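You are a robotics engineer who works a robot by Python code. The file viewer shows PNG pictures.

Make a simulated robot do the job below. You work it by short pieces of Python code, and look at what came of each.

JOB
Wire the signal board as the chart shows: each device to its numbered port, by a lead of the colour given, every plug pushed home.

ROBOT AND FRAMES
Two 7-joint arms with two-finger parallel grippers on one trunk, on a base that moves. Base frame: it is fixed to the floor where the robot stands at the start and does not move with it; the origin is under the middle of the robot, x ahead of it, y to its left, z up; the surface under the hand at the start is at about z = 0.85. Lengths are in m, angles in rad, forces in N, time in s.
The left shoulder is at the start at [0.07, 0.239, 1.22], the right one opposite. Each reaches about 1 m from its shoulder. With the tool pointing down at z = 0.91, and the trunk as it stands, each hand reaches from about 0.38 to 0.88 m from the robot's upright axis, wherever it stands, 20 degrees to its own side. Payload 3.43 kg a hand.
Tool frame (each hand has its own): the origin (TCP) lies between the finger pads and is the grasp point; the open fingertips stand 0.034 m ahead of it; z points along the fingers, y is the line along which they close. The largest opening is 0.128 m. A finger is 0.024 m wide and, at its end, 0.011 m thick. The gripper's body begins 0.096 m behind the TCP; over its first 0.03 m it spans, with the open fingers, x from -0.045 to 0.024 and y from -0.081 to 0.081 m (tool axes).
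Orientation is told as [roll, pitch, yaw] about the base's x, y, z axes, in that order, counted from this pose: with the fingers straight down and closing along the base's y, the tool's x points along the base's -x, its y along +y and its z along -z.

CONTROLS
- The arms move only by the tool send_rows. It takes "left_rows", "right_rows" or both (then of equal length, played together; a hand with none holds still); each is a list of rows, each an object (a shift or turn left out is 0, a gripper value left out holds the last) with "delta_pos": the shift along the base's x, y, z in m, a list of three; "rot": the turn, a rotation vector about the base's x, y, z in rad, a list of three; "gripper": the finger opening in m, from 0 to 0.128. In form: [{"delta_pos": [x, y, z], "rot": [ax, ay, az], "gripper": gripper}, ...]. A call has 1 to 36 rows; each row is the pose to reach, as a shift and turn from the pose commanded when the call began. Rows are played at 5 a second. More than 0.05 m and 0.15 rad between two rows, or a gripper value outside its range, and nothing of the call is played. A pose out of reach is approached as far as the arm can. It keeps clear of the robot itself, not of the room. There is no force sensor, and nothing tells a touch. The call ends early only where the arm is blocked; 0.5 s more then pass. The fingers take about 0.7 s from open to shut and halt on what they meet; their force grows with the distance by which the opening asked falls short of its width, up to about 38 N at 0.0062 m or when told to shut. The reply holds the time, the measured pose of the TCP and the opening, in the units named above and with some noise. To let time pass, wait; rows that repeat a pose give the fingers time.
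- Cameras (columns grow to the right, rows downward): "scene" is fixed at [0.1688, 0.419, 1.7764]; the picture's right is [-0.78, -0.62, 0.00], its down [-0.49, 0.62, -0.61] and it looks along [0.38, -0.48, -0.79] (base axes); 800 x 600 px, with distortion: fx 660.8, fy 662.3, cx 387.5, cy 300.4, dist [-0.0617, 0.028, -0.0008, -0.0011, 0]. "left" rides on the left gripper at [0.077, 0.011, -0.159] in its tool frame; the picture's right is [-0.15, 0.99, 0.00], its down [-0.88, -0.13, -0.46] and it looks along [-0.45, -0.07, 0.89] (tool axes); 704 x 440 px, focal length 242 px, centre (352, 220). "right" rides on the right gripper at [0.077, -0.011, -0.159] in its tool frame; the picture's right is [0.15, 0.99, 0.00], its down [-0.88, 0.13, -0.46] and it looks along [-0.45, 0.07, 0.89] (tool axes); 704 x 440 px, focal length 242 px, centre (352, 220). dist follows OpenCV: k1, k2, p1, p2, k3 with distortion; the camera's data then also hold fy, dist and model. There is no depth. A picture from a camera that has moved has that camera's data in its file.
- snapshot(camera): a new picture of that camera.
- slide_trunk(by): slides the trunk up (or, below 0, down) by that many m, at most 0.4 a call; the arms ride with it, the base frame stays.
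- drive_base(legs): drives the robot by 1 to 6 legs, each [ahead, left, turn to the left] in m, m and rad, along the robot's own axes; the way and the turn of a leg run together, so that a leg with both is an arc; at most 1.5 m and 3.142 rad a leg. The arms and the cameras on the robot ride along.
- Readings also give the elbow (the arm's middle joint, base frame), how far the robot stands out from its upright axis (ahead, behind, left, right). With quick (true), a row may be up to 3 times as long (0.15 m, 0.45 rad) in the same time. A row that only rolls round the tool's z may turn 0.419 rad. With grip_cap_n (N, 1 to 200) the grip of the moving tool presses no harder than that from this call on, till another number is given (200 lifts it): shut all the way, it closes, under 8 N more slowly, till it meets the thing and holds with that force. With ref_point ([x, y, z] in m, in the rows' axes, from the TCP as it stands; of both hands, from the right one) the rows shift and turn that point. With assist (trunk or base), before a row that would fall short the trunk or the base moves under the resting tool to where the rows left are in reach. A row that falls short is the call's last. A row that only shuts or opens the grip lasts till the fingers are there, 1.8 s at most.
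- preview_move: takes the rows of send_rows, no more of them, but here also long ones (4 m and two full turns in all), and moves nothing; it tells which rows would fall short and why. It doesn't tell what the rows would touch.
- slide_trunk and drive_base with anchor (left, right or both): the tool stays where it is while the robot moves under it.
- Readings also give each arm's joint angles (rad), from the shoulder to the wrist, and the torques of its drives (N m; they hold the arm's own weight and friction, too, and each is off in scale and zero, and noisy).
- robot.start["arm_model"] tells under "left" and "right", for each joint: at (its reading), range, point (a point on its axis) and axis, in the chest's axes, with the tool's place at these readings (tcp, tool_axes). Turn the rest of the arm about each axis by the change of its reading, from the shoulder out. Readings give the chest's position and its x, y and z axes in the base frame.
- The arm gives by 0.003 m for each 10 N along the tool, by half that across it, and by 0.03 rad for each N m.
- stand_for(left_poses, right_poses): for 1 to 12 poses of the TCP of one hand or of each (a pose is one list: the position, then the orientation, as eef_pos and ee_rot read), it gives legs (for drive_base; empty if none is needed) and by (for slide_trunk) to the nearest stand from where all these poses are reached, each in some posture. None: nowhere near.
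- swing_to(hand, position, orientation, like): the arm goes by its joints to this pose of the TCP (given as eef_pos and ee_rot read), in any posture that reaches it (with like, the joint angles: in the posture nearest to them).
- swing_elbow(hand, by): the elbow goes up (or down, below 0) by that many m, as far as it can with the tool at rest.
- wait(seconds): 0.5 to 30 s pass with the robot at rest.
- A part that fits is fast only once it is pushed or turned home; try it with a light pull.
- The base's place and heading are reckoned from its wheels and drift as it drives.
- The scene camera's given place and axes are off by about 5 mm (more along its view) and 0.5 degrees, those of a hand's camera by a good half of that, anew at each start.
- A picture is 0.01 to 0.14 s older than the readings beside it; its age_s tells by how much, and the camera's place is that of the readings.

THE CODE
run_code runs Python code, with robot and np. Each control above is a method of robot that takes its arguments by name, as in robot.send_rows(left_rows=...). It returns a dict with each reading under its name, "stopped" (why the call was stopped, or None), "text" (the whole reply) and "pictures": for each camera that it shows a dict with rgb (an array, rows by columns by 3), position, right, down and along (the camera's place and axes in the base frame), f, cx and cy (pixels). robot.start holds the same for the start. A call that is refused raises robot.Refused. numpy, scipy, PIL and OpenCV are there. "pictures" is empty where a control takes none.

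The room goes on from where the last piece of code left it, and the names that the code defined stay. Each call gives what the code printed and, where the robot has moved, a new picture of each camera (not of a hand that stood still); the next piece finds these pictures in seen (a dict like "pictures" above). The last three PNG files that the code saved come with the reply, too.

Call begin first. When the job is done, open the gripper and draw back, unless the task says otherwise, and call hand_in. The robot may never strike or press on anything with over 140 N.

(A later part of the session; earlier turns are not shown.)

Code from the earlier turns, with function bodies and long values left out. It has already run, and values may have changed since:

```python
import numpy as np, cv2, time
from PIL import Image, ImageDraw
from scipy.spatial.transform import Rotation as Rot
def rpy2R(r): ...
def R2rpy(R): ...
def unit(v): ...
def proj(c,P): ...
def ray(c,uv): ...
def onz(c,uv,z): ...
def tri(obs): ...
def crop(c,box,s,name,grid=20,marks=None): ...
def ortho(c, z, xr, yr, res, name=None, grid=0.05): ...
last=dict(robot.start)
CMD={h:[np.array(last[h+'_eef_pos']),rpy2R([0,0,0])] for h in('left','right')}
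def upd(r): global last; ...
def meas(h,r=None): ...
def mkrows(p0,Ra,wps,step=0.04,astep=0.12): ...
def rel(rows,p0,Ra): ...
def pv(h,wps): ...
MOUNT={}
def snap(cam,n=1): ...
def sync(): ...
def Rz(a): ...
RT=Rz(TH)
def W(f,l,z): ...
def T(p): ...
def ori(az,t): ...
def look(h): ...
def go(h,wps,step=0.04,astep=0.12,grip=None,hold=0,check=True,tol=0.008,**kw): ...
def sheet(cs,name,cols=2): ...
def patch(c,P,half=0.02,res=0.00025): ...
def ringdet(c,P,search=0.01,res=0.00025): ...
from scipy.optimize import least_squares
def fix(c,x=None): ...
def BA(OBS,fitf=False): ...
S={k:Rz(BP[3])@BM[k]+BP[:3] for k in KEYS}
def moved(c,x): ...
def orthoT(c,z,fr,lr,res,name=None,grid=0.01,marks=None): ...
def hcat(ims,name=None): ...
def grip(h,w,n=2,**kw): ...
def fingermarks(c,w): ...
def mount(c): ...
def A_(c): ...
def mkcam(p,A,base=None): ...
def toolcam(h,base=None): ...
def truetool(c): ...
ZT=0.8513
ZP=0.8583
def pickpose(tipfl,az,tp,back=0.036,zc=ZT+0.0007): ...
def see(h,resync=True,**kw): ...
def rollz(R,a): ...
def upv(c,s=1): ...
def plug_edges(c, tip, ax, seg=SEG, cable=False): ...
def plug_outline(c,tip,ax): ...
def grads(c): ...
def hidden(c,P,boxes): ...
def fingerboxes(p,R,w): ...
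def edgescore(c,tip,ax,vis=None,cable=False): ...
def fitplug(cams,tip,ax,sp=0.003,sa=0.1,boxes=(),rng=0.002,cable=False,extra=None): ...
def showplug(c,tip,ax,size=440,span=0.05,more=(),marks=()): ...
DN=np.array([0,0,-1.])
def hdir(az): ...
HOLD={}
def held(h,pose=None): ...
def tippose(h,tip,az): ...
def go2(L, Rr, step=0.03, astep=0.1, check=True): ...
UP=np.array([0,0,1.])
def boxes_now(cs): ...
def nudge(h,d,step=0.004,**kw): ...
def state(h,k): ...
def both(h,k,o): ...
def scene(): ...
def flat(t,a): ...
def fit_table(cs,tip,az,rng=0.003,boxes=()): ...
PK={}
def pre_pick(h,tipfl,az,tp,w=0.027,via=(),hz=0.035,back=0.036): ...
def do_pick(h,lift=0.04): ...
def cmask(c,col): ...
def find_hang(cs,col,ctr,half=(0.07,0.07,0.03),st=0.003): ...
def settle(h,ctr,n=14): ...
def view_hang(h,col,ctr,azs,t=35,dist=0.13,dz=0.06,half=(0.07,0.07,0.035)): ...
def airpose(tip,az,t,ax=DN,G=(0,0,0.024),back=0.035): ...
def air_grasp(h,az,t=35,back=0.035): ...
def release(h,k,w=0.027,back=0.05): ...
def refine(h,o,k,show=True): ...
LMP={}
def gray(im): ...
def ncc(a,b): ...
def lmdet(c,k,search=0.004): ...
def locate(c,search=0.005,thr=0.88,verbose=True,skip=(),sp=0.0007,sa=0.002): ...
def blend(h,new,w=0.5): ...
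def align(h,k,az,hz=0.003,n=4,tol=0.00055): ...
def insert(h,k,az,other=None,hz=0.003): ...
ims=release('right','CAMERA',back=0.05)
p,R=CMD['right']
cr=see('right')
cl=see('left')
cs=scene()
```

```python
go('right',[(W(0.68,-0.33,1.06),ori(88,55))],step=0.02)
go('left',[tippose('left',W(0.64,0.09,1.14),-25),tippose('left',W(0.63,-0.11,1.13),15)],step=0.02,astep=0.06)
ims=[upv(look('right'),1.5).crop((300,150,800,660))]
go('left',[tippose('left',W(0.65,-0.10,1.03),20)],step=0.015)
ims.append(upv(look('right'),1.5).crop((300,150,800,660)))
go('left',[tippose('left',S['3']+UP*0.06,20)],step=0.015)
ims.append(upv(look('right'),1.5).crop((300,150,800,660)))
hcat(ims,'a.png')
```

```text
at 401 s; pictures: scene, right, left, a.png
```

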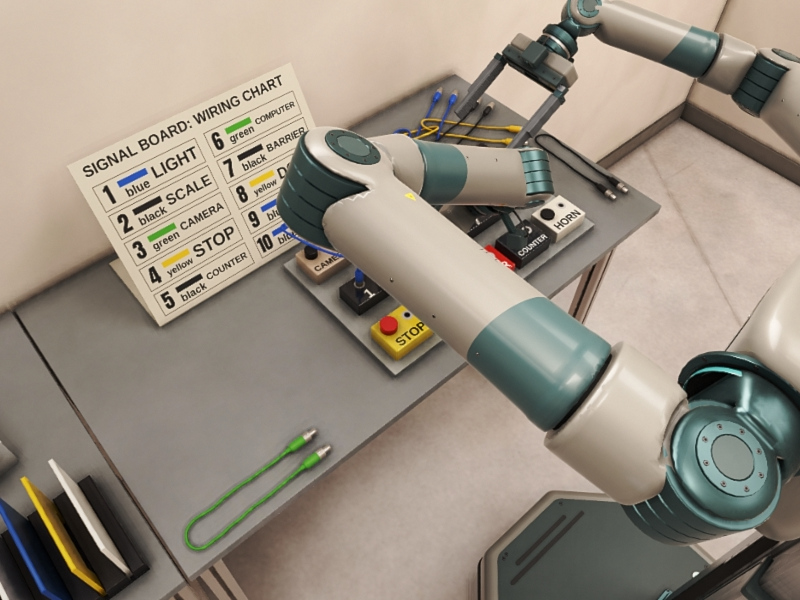

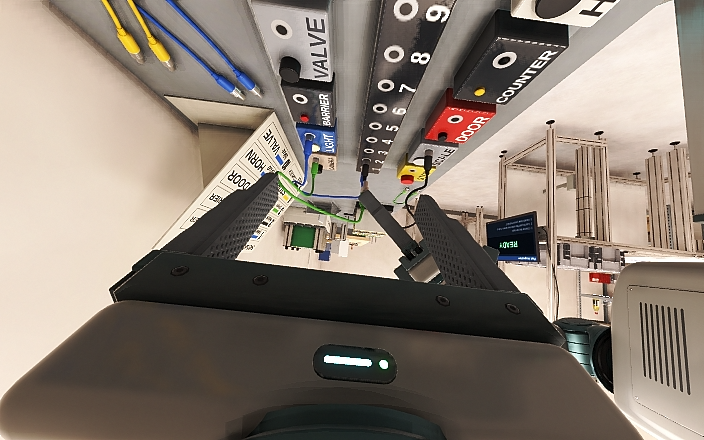

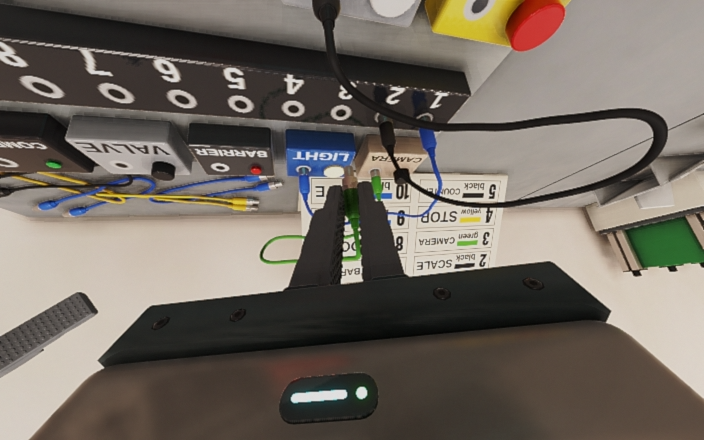

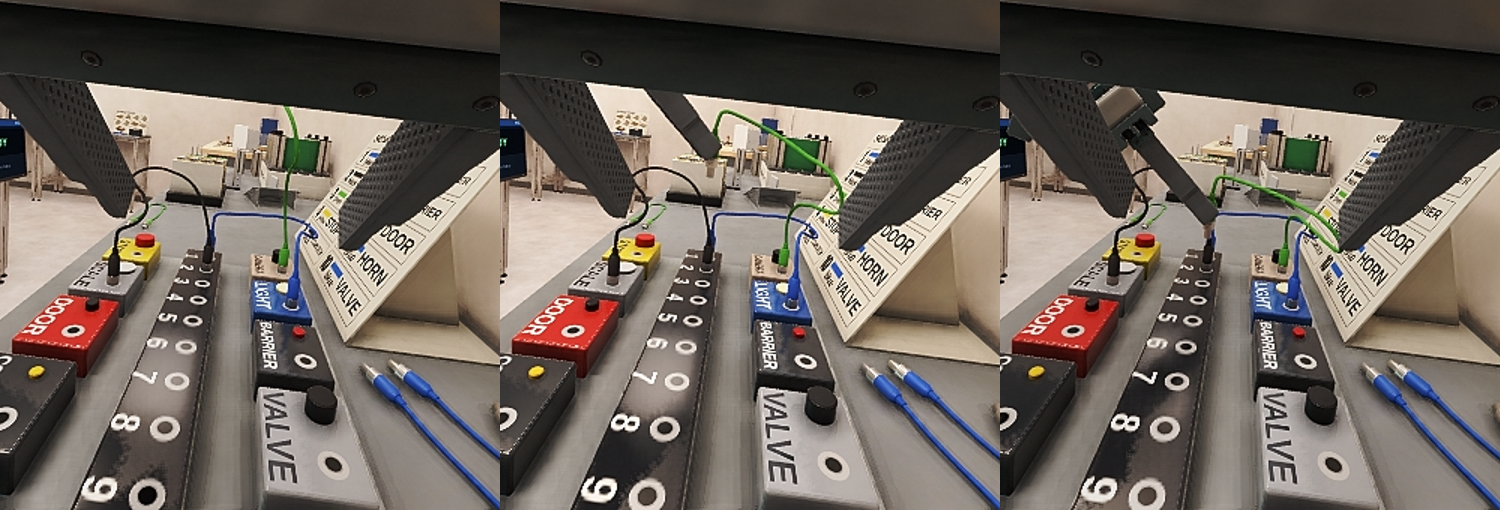

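```python
go2(tippose('left',S['3']+UP*0.018,20),(W(0.69,-0.27,1.0),ori(88,45)),step=0.012)
new,ims=refine('left','right','3');hcat(ims,'a.png');print(HOLD['left'])
```

```text
refine [-0.0489 -0.2102 -0.7037] [-0.0144  0.0114 -0.9998] rings 21 22 hold (array([ 0.0198, -0.0002,  0.0545]), array([0.7198, 0.    , 0.6942]))
(array([ 0.0192, -0.    ,  0.0541]), array([0.7133, 0.    , 0.7009]))
at 404 s; pictures: scene, right, left, a.png
```

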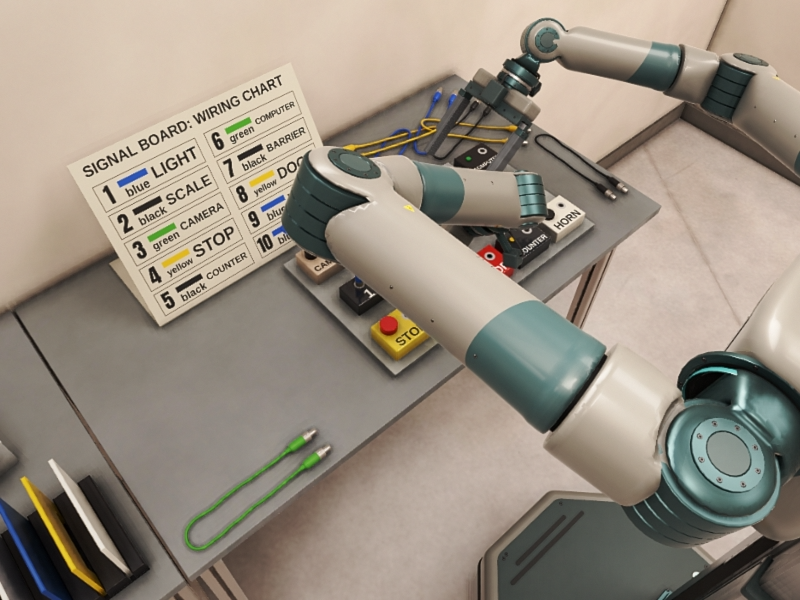

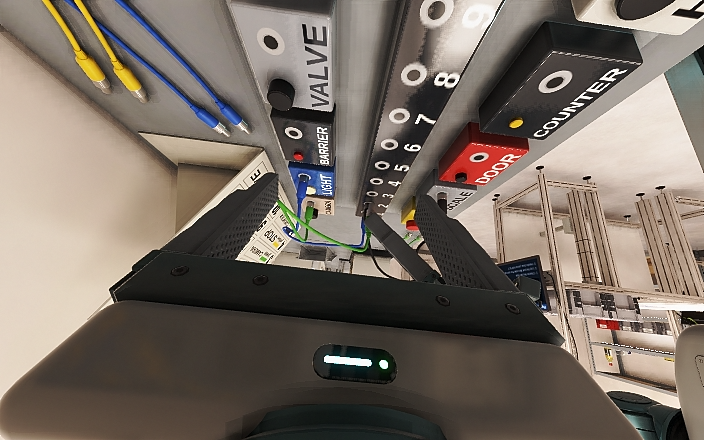

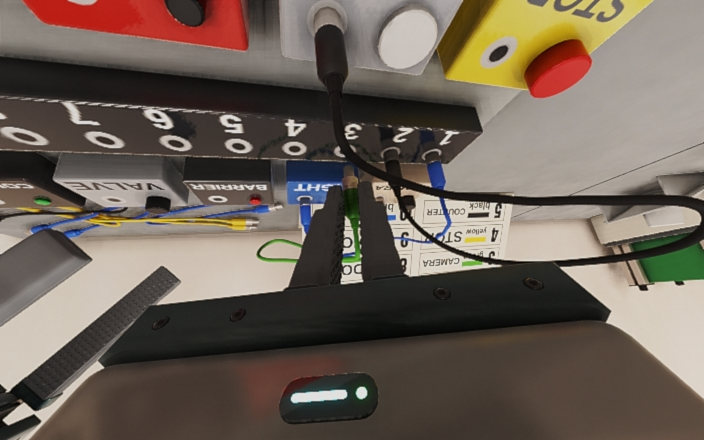

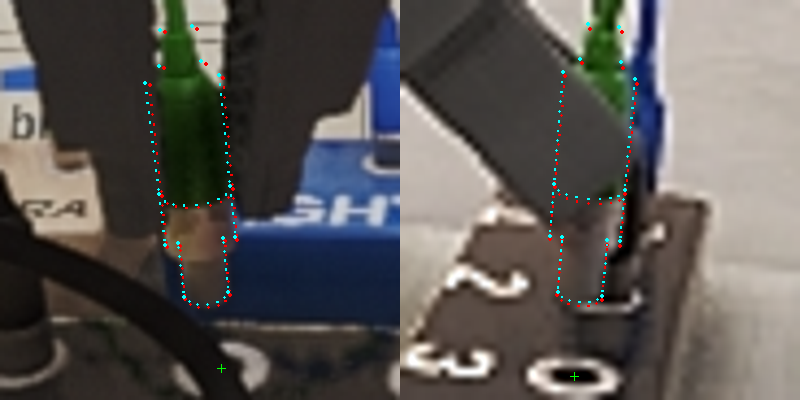

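```python
blend('left',new,0.7)
ims=insert('left','3',20);hcat(ims,'a.png')
```

```text
align 18 [ 0.13 -0.16 -0.45]
18 rings; tip [ 0.08  0.13 -3.7 ] cmd [ 0.13 -0.16 -5.5 ] read [ 0.8  0.5 -4.6] w 0.0124
17 rings; tip [  0.29   0.13 -11.28] cmd [  0.13  -0.16 -16.  ] read [  0.8  -0.2 -11.5] w 0.0124
17 rings; tip [  0.33   0.14 -11.94] cmd [  0.13  -0.16 -17.8 ] read [  0.1  -0.  -11.6] w 0.0124
17 rings; tip [  0.36   0.12 -11.96] cmd [  0.13  -0.16 -19.6 ] read [ -0.    0.  -11.7] w 0.0124
torque [18.53, -0.24, 6.51, 0.58, 0.45, -2.12, 0.02]
at 412 s; pictures: scene, left, a.png
```

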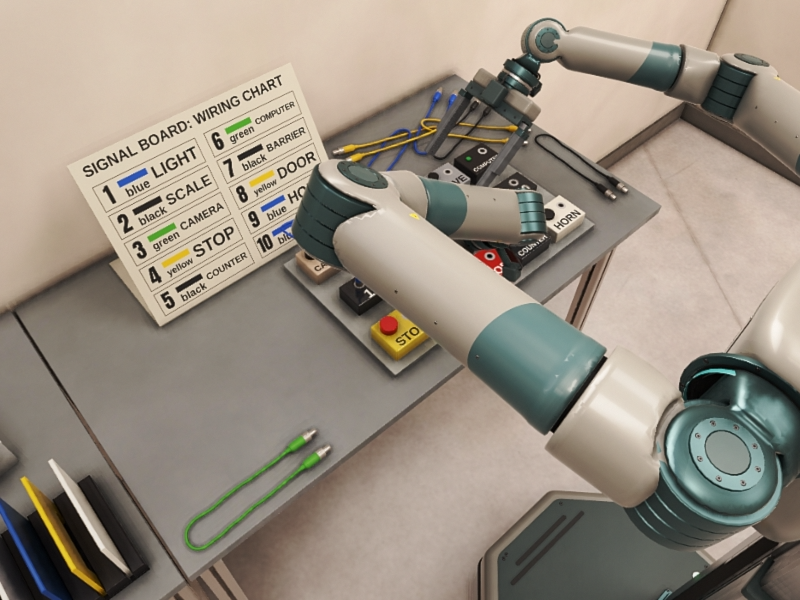

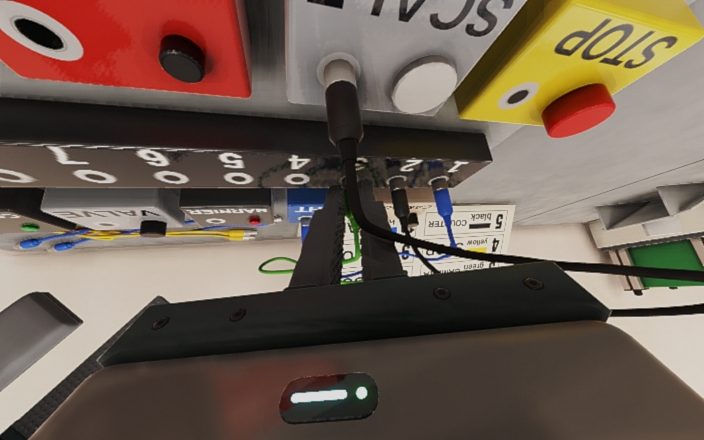

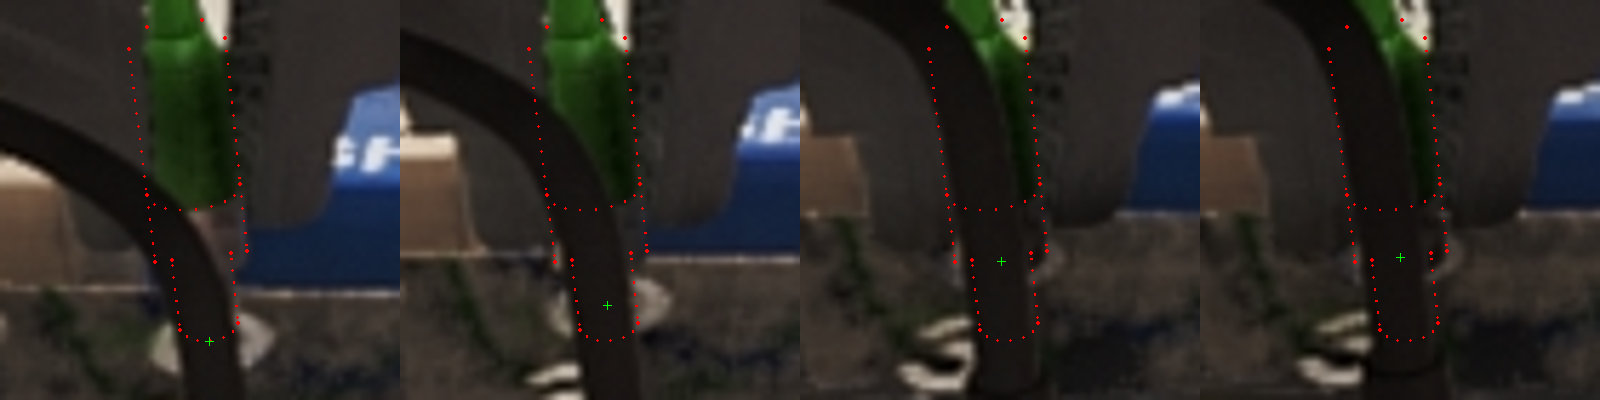

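```python
ims=release('left','3',back=0.05)
p,R=CMD['left'];go('left',[(p+UP*0.12,R)],step=0.02)
cr=see('right');ims.append(showplug(cr,S['3']+DN*0.012,DN,400,0.03));hcat(ims,'a.png')
go('left',[(W(0.58,0.0,1.18),ori(0,20)),(W(0.52,0.32,1.2),ori(0,10))])
go('right',[(W(0.70,-0.33,1.08),ori(45,20)),(W(0.80,-0.36,1.02),ori(0,25))],grip=0.128)
hp1=see('right')
Image.fromarray(np.array(upv(hp1,2.5))[350:]).save('b.png')
```

```text
3 seated depth [ -0.01   0.1  -13.07]
right 27 marks dx [ 2.2  0.4 -0.6 -0.6  0.8 -0.7] res med 0.95 max 2.90
right 15 marks dx [-1.9  0.4 -0.3 -0.6 -0.   0.5] res med 0.58 max 1.37
at 426 s; pictures: scene, right, left, a.png, b.png
```

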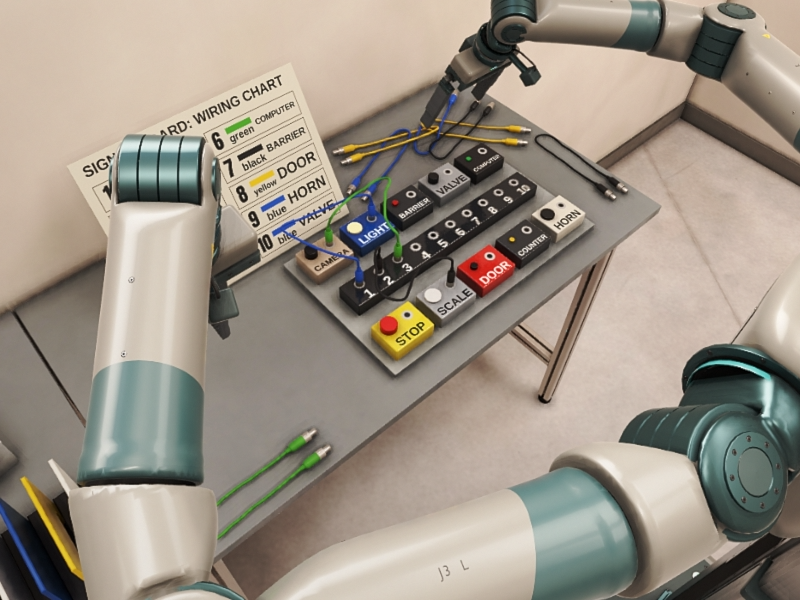

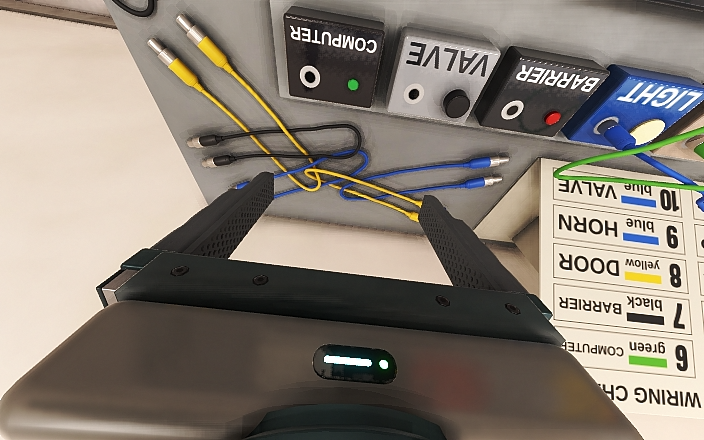

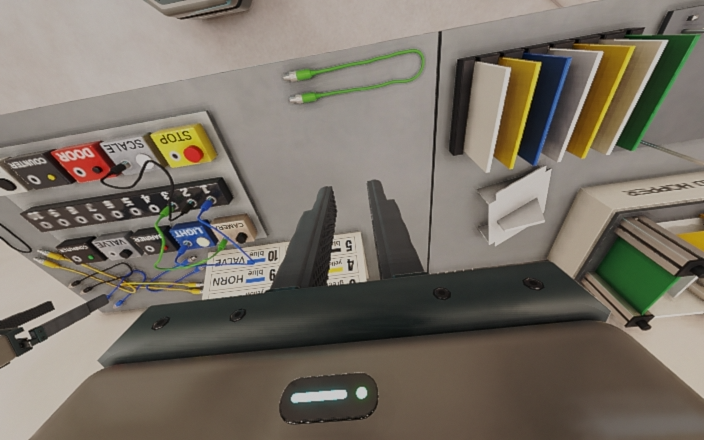

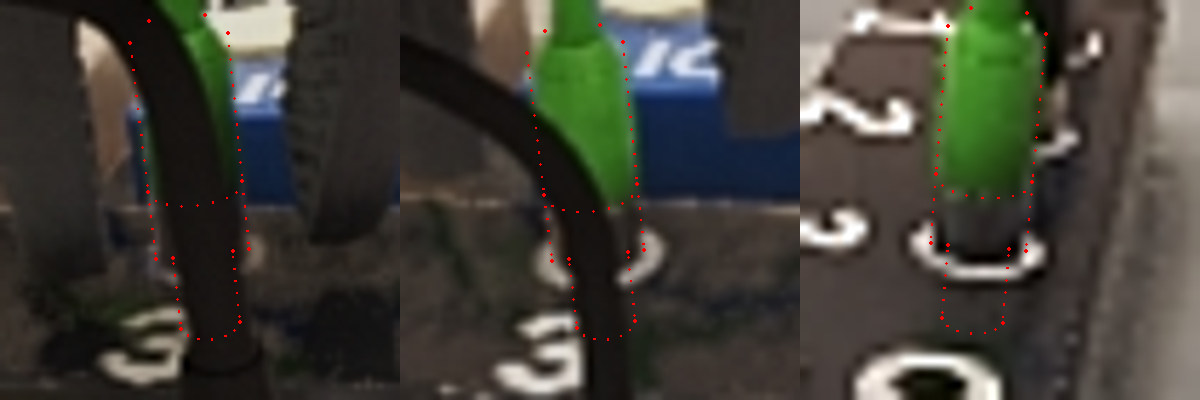

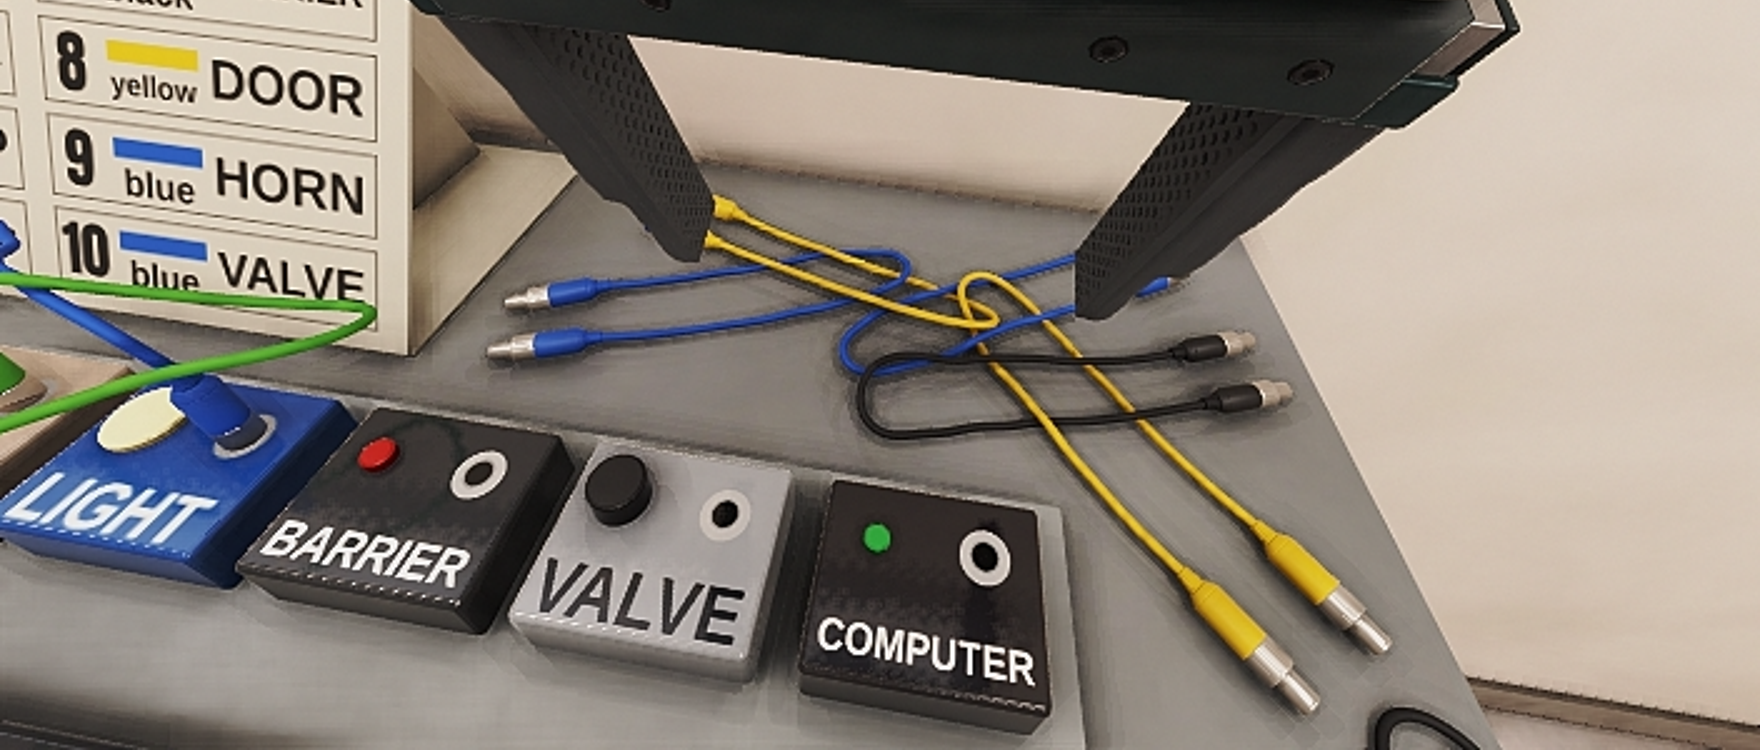

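```python
for p in [(W(0.87,-0.36,0.96),ori(0,15)),(W(0.88,-0.36,0.95),ori(0,20)),(W(0.90,-0.37,0.93),ori(0,28))]:
    print(pv('right',[p]))
go('right',[(W(0.88,-0.36,0.95),ori(0,20))],step=0.02)
hp2=see('right')
print(last['right_joint angles'],T(hp2['position']))
orthoT(hp2,0.857,(0.72,1.06),(-0.6,-0.12),0.00028,'a.png',grid=0.05)
```

```text
every row is in reach
every row is in reach
every row is in reach
right 1 marks dx [-0.5  1.2  0.9 -0.8 -0.1 -0.3] res med 0.13 max 0.13
[1.408, 0.321, -1.419, 0.824, 1.213, -1.222, 0.529] [ 0.7508 -0.3681  1.0773]
at 429 s; pictures: scene, right, a.png
```

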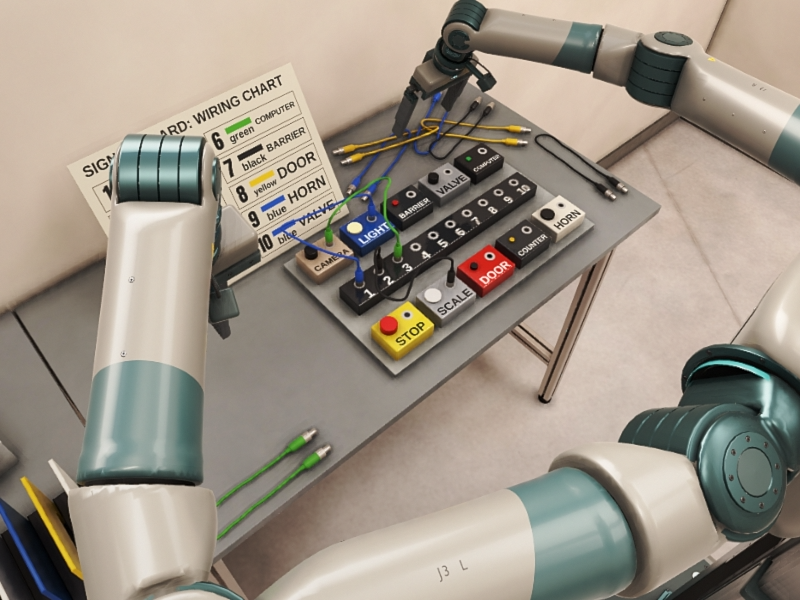

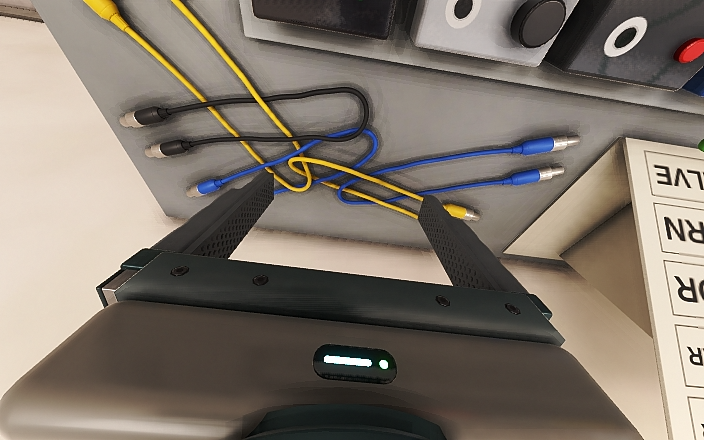

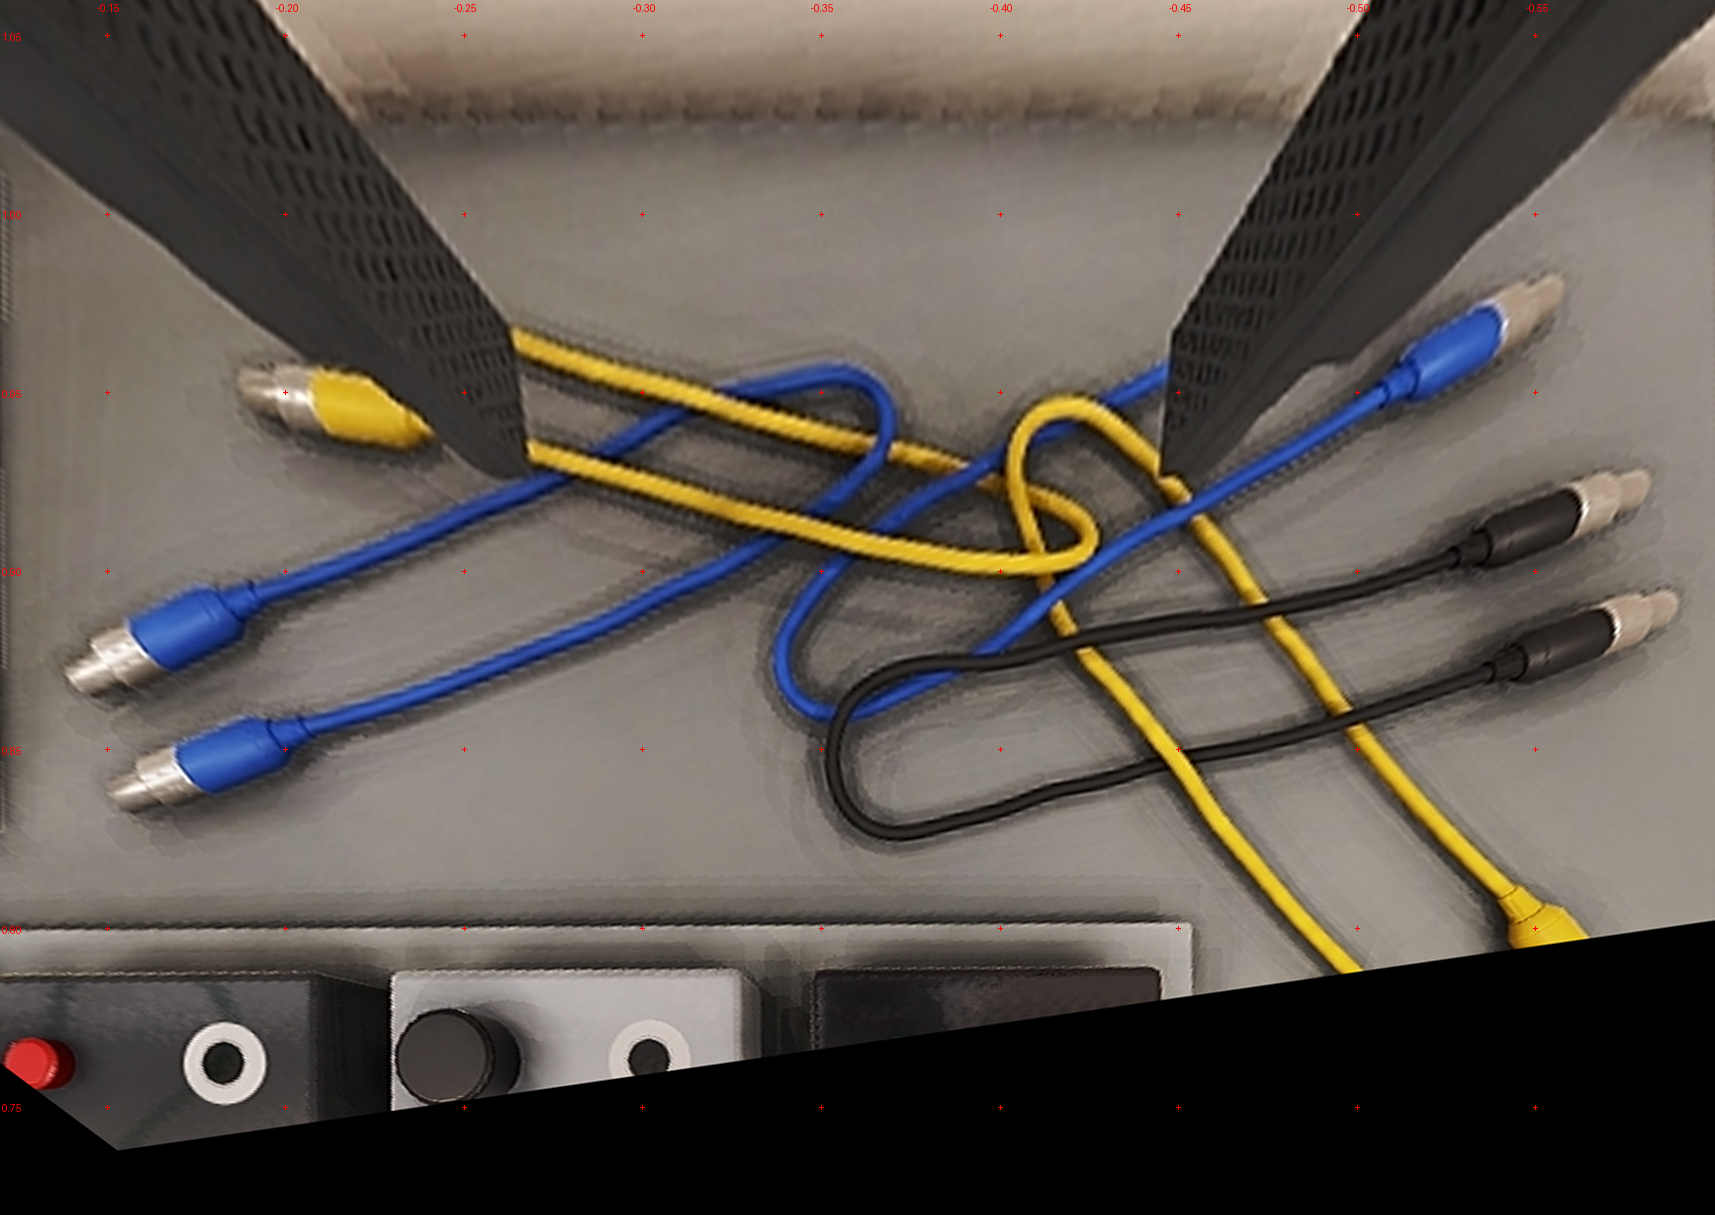

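```python
# keep table coordinates tied to the board when the odometry drifts
T0=np.zeros(3)
def W(f,l,z): return RT@np.array([f,l,z],float)+T0
def Tp(p): return (np.array(p)-T0)@RT
def hdir(az): return RT@np.array([np.cos(np.radians(az)),np.sin(np.radians(az)),0])
def reregister(h):
    global RT,T0,S,LMP
    c=look(h);d=locate(c,search=0.012,sp=0.01,sa=0.02,verbose=False)
    pm,Rm=MOUNT[h];p,R=c['tool'];f=fix(c)
    c0=mkcam(0.6*(p+R@pm)+0.4*f['position'],Rot.from_matrix([R@Rm,A_(f)]).mean().as_matrix(),f)
    ob=d['ob'];P=np.array([o[2] for o in ob]);U=np.array([o[1] for o in ob]);ctr=S['5']
    def tf(P,x): return (P-ctr)@Rz(x[2]).T+ctr+[x[0],x[1],0]
    s=least_squares(lambda x:np.r_[((proj(moved(c0,x[3:]),tf(P,x))-U)/0.2).ravel(),x[3:6]/0.002,x[6:]/0.0007],np.zeros(9),loss='soft_l1',f_scale=2,x_scale=0.001)
    x=s.x;print('reregister',len(ob),'marks',np.round(x*1000,1),'res',np.round(np.median(np.abs(s.fun[:-6]))*0.2,2))
    if len(ob)<6: raise RuntimeError('few marks')
    S={k:tf(v,x) for k,v in S.items()};LMP={k:tf(v,x) for k,v in LMP.items()};T0=tf(T0,x);RT=Rz(x[2])@RT
def drive(a,l):
    r=upd(robot.drive_base(legs=[[a,l,0]]));sync();print('base',r['robot x, y, heading'],Tp(np.r_[r['robot x, y, heading'][:2],0]),'chest z',r['chest position'][2])
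go('right',[(W(0.72,-0.36,1.08),ori(0,10)),(W(0.55,-0.30,1.12),ori(0,0))])
go('left',[(W(0.48,0.34,1.2),ori(0,5))])
drive(0.17,-0.06)
reregister('right')
```

```text
base [0.1286, -0.2372, -0.181] [ 0.1705 -0.2092  0.    ] chest z 1.2572
reregister 22 marks [ 1.1 -1.8  2.9 -1.  -0.8 -0.   0.  -0.   0.5] res 0.07
at 436 s; pictures: scene, right, left
```

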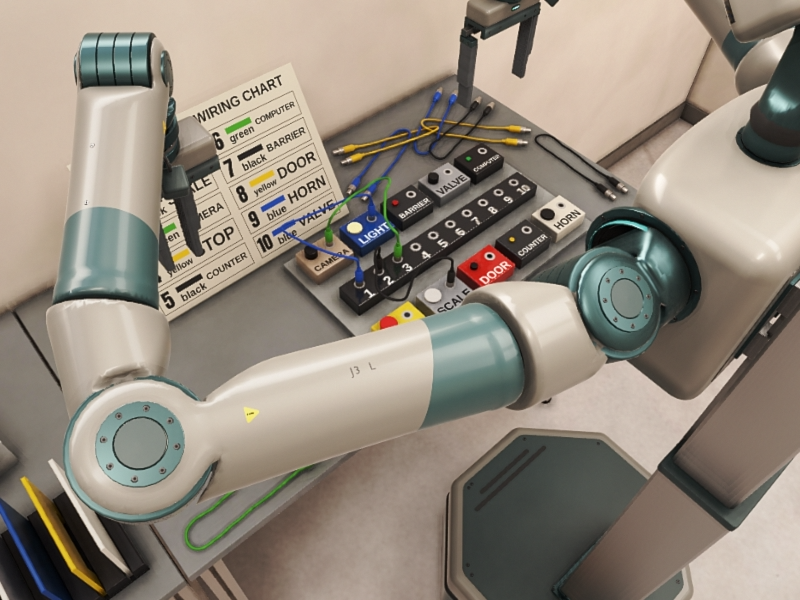

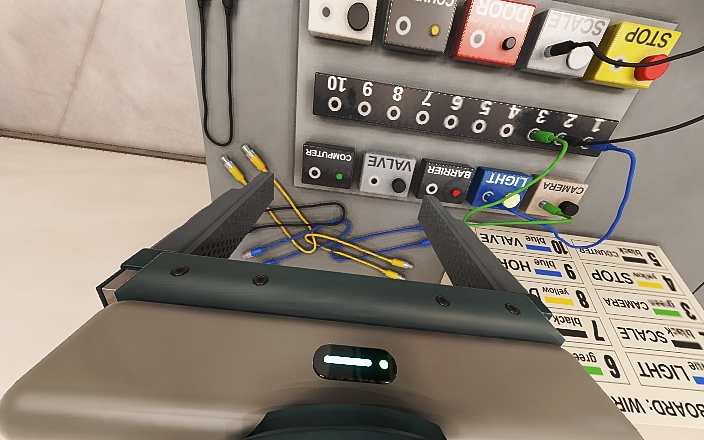

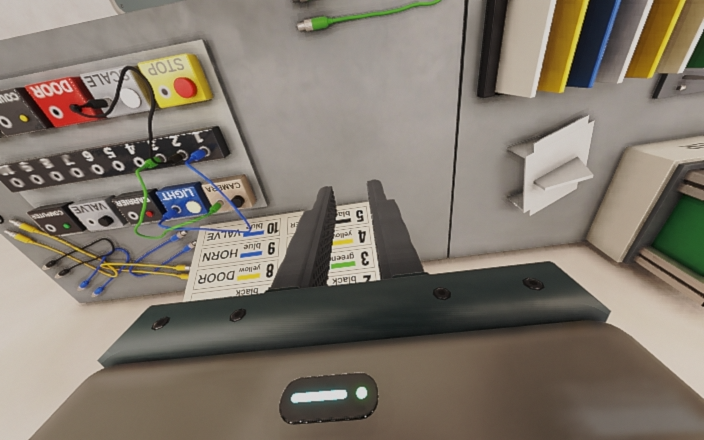

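```python
import inspect
def orthoT(c,z,fr,lr,res,name=None,grid=0.01,marks=None):
    xs=np.arange(fr[1],fr[0],-res);ys=np.arange(lr[1],lr[0],-res)
    X,Y=np.meshgrid(xs,ys,indexing='ij')
    uv=proj(c,np.stack([X.ravel(),Y.ravel(),np.full(X.size,z)],-1)@RT.T+T0).reshape(*X.shape,2).astype(np.float32)
    im=Image.fromarray(cv2.remap(c['rgb'],uv[...,0],uv[...,1],cv2.INTER_CUBIC))
    d=ImageDraw.Draw(im)
    if grid:
        gx=np.arange(np.ceil(fr[0]/grid),fr[1]/grid)*grid;gy=np.arange(np.ceil(lr[0]/grid),lr[1]/grid)*grid
        for x in gx: d.text((2,(fr[1]-x)/res-5),'%.2f'%x,fill=(255,0,0))
        for y in gy: d.text(((lr[1]-y)/res-10,2),'%.2f'%y,fill=(255,0,0))
        for x in gx:
            for y in gy:
                a=(lr[1]-y)/res;b=(fr[1]-x)/res
                d.line([a-2,b,a+2,b],fill=(255,0,0));d.line([a,b-2,a,b+2],fill=(255,0,0))
    if name: im.save(name)
    return im
def do_pick(h,lift=0.04):
    k=PK[h];pp,Rp=pickpose(Tp(k['tip'])[:2],k['az'],k['tp'],k['back'],zc=ZT-0.0008)
    grip(h,k['w'])
    go(h,[(pp+UP*0.016,Rp)],step=0.015)
    c=see(h,verbose=False);bx=fingerboxes(*truetool(c),k['w']+0.002)
    t,az,sc=fit_table([c],k['tip'],k['az'],rng=0.001,boxes=bx);print('plug',Tp(t),az,sc)
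    ims=[showplug(c,t,hdir(az),400,0.04)]
    pp,Rp=pickpose(Tp(t)[:2],az,k['tp'],k['back'],zc=ZT-0.0008)
    go(h,[(pp+UP*0.010,Rp),(pp,Rp)],step=0.006,hold=1)
    grip(h,0.0,3);w=last[h+'_width']
    c=see(h,False,verbose=False);p,R=truetool(c)
    ims.append(showplug(c,t,hdir(az),400,0.04))
    HOLD[h]=(R.T@(t-p)*[1,0,1],unit(R.T@hdir(az)*[1,0,1]))
    print('width',w,'dz',(p-pp)[2]*1000,'hold',HOLD[h])
    if not 0.0105<w<0.0145: hcat(ims,'a.png');raise RuntimeError('bad grip')
    go(h,[(pp+UP*lift,Rp)],step=0.01)
    c=see(h,verbose=False);ims.append(showplug(c,*held(h),400,0.04));print('width',last[h+'_width'])
    return ims
via=[(W(0.80,-0.33,1.08),ori(-50,-10)),(W(0.88,-0.28,1.0),ori(-100,-45))]
print(pv('right',via+[pickpose((0.952,-0.19),80,45)]))
go('right',via,grip=0.06)
c=see('right');print(last['right_joint angles'],Tp(last['right_elbow']))
orthoT(c,ZP,(0.80,1.06),(-0.30,-0.08),0.0003,'a.png',grid=0.02)
```

```text
every row is in reach
right 14 marks dx [-1.7 -0.2  0.7 -0.8 -0.2 -0.4] res med 1.10 max 2.45
[1.234, 0.609, -1.244, 1.475, 1.759, -1.025, 2.435] [ 0.5924 -0.6653  1.1442]
at 440 s; pictures: scene, right, a.png
```

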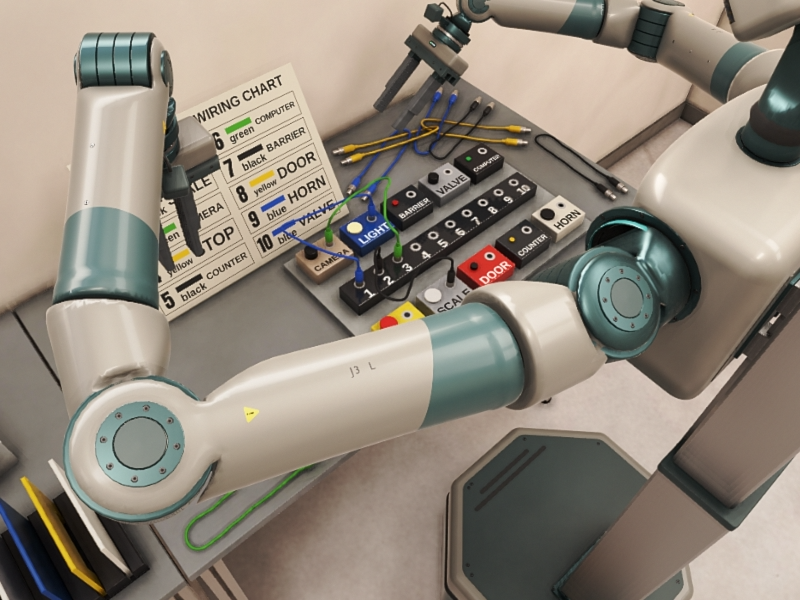

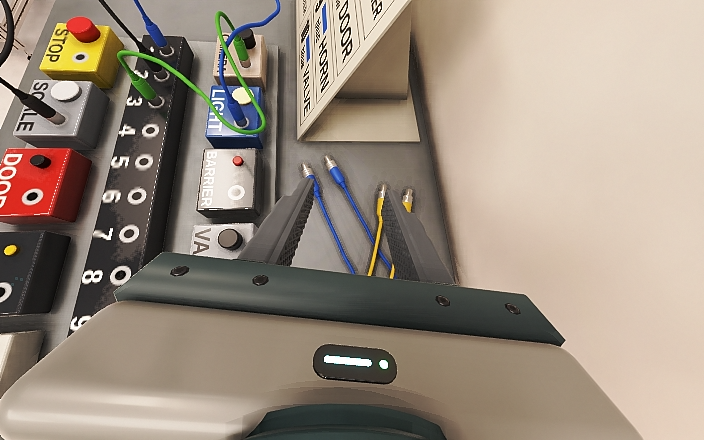

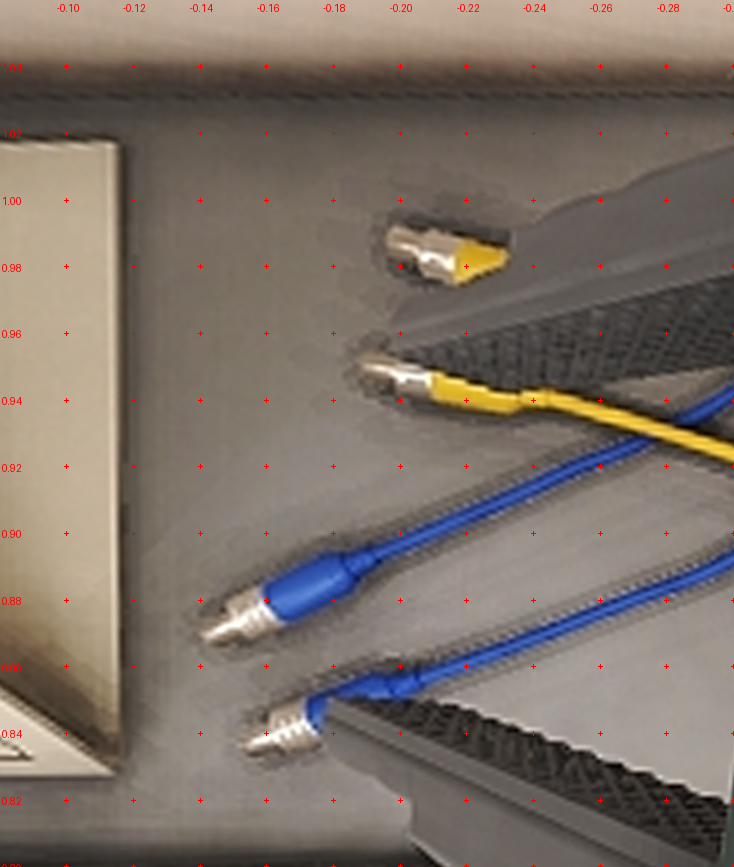

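```python
im=pre_pick('right',(0.952,-0.188),78,45,hz=0.04)
ims=[im.resize((400,400))]+do_pick('right');hcat(ims,'a.png');print(last['right_joint angles'],Tp(last['right_elbow']))
```

```text
plug [ 0.9519 -0.1933  0.8582] 79.72106116193677 98.6860223232297 rings 6 q [1.185, 0.407, -1.258, 1.121, 1.766, -0.977, 2.26] elbow [ 0.6197 -0.5896  1.1143]
plug [ 0.9518 -0.1901  0.8583] 79.73901483279671 95.61666445019952
width 0.0127 dz -1.2629264021140063 hold (array([0.0196, 0.    , 0.0528]), array([0.708 , 0.    , 0.7062]))
width 0.0127
[1.187, 0.396, -1.255, 1.093, 1.789, -1.004, 2.199] [ 0.6238 -0.5814  1.1147]
at 450 s; pictures: scene, right, a.png
```

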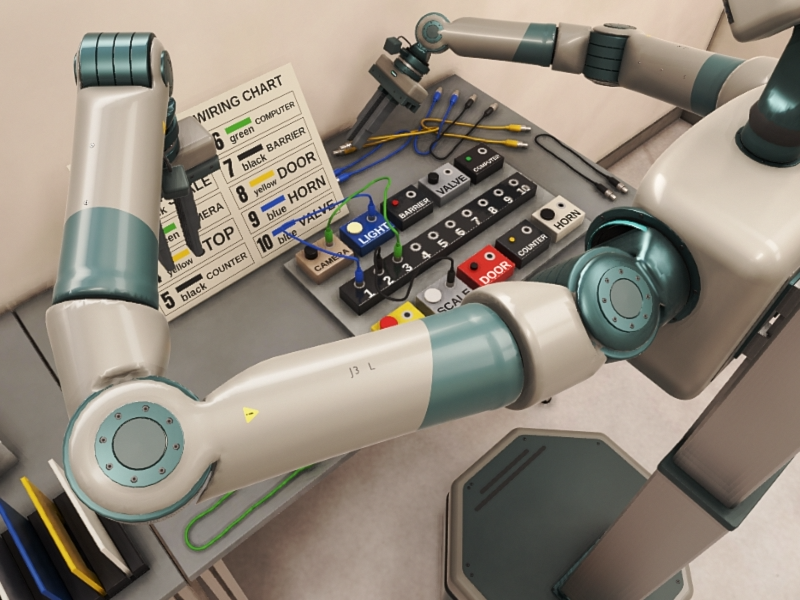

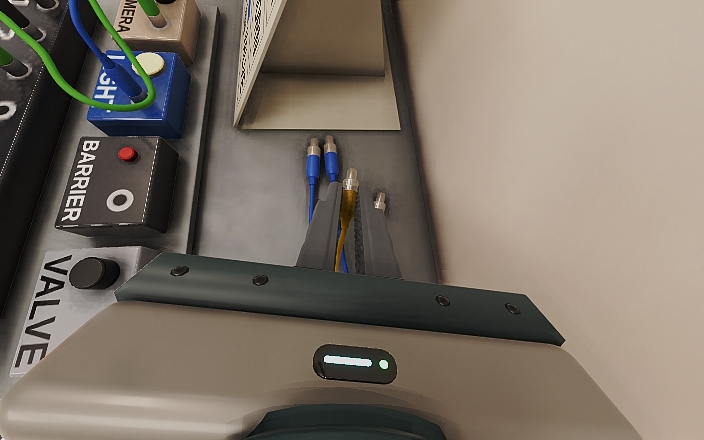

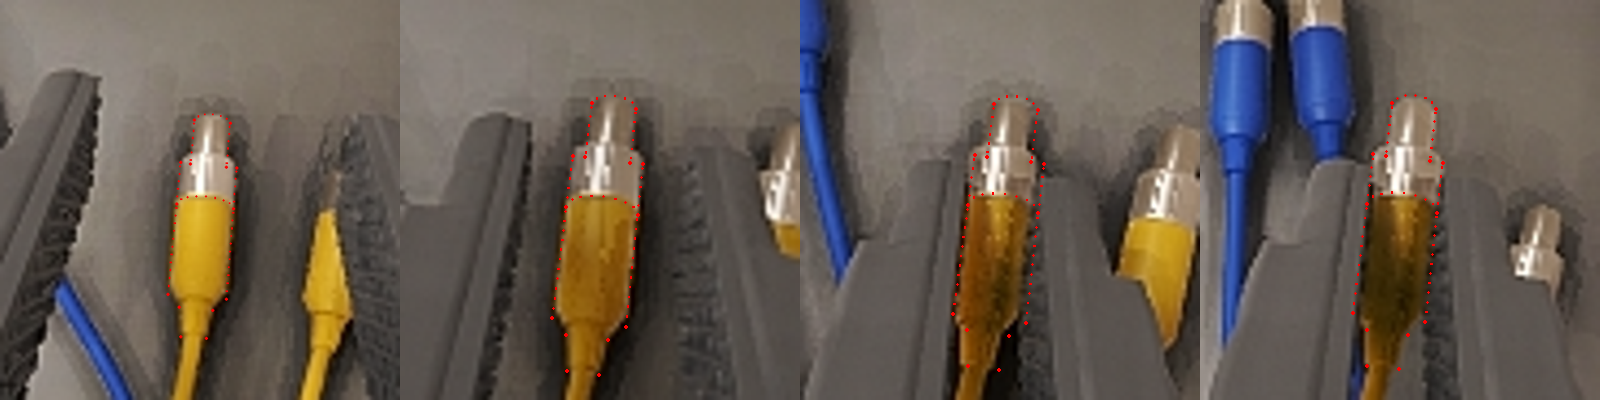

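```python
def scv(box=(300,40,560,230),s=2.4): return crop(snap('scene'),box,s,None,0)
Rp=CMD['right'][1]
ims=[scv()]
for p in [(0.92,-0.30,1.02),(0.90,-0.34,1.10)]:
    go('right',[(W(*p),Rp)],step=0.012);ims.append(scv())
hcat(ims,'a.png')
```

```text
at 455 s; pictures: scene, right, a.png
```

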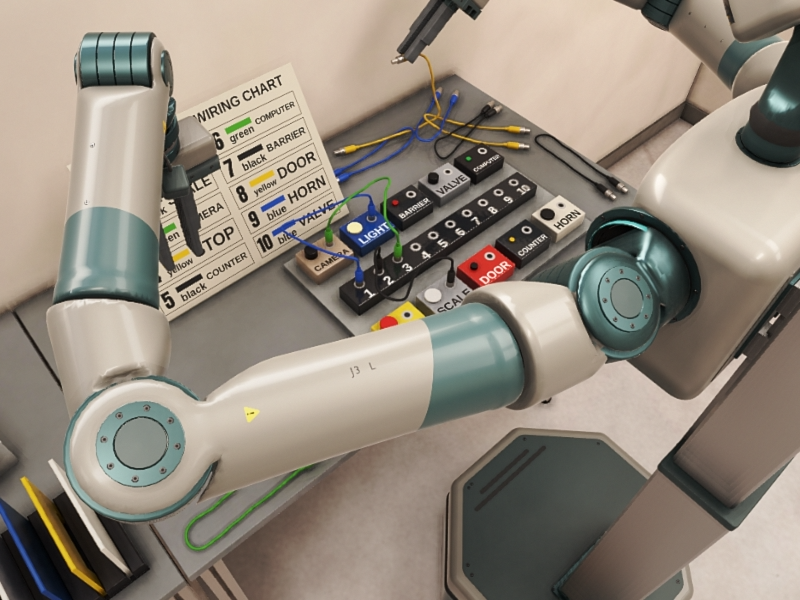

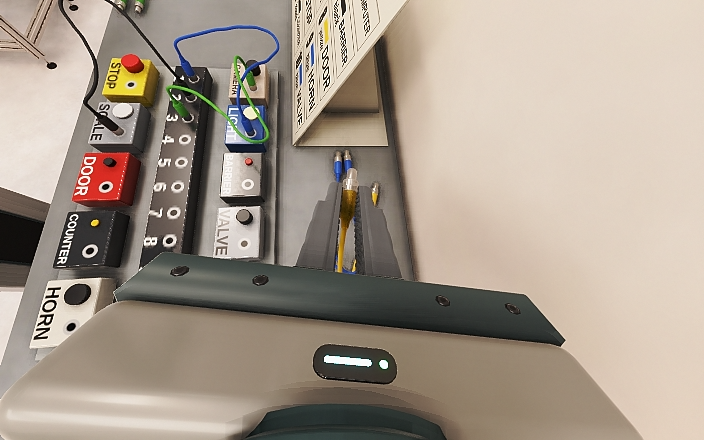

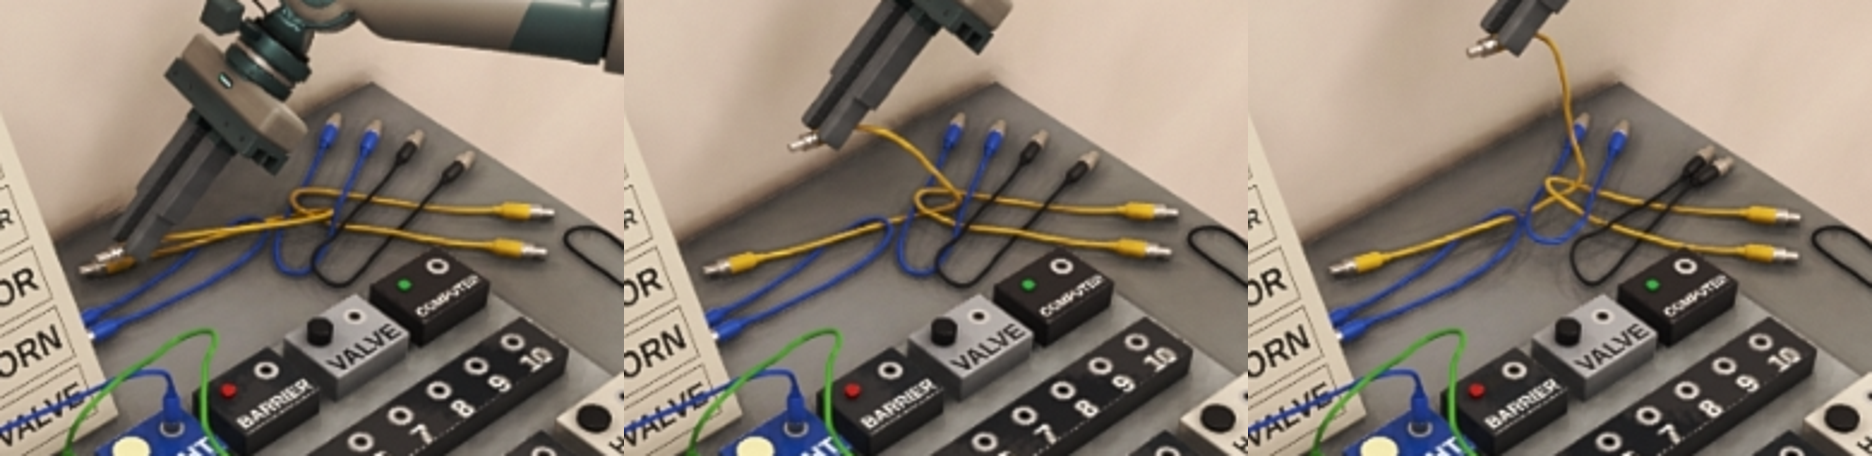

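```python
ims=[]
for p in [(0.90,-0.33,1.15),(0.90,-0.32,1.20),(0.90,-0.32,1.25)]:
    go('right',[(W(*p),Rp)],step=0.008);ims.append(scv((300,10,560,230)))
hcat(ims,'a.png')
```

```text
at 464 s; pictures: scene, right, a.png
```

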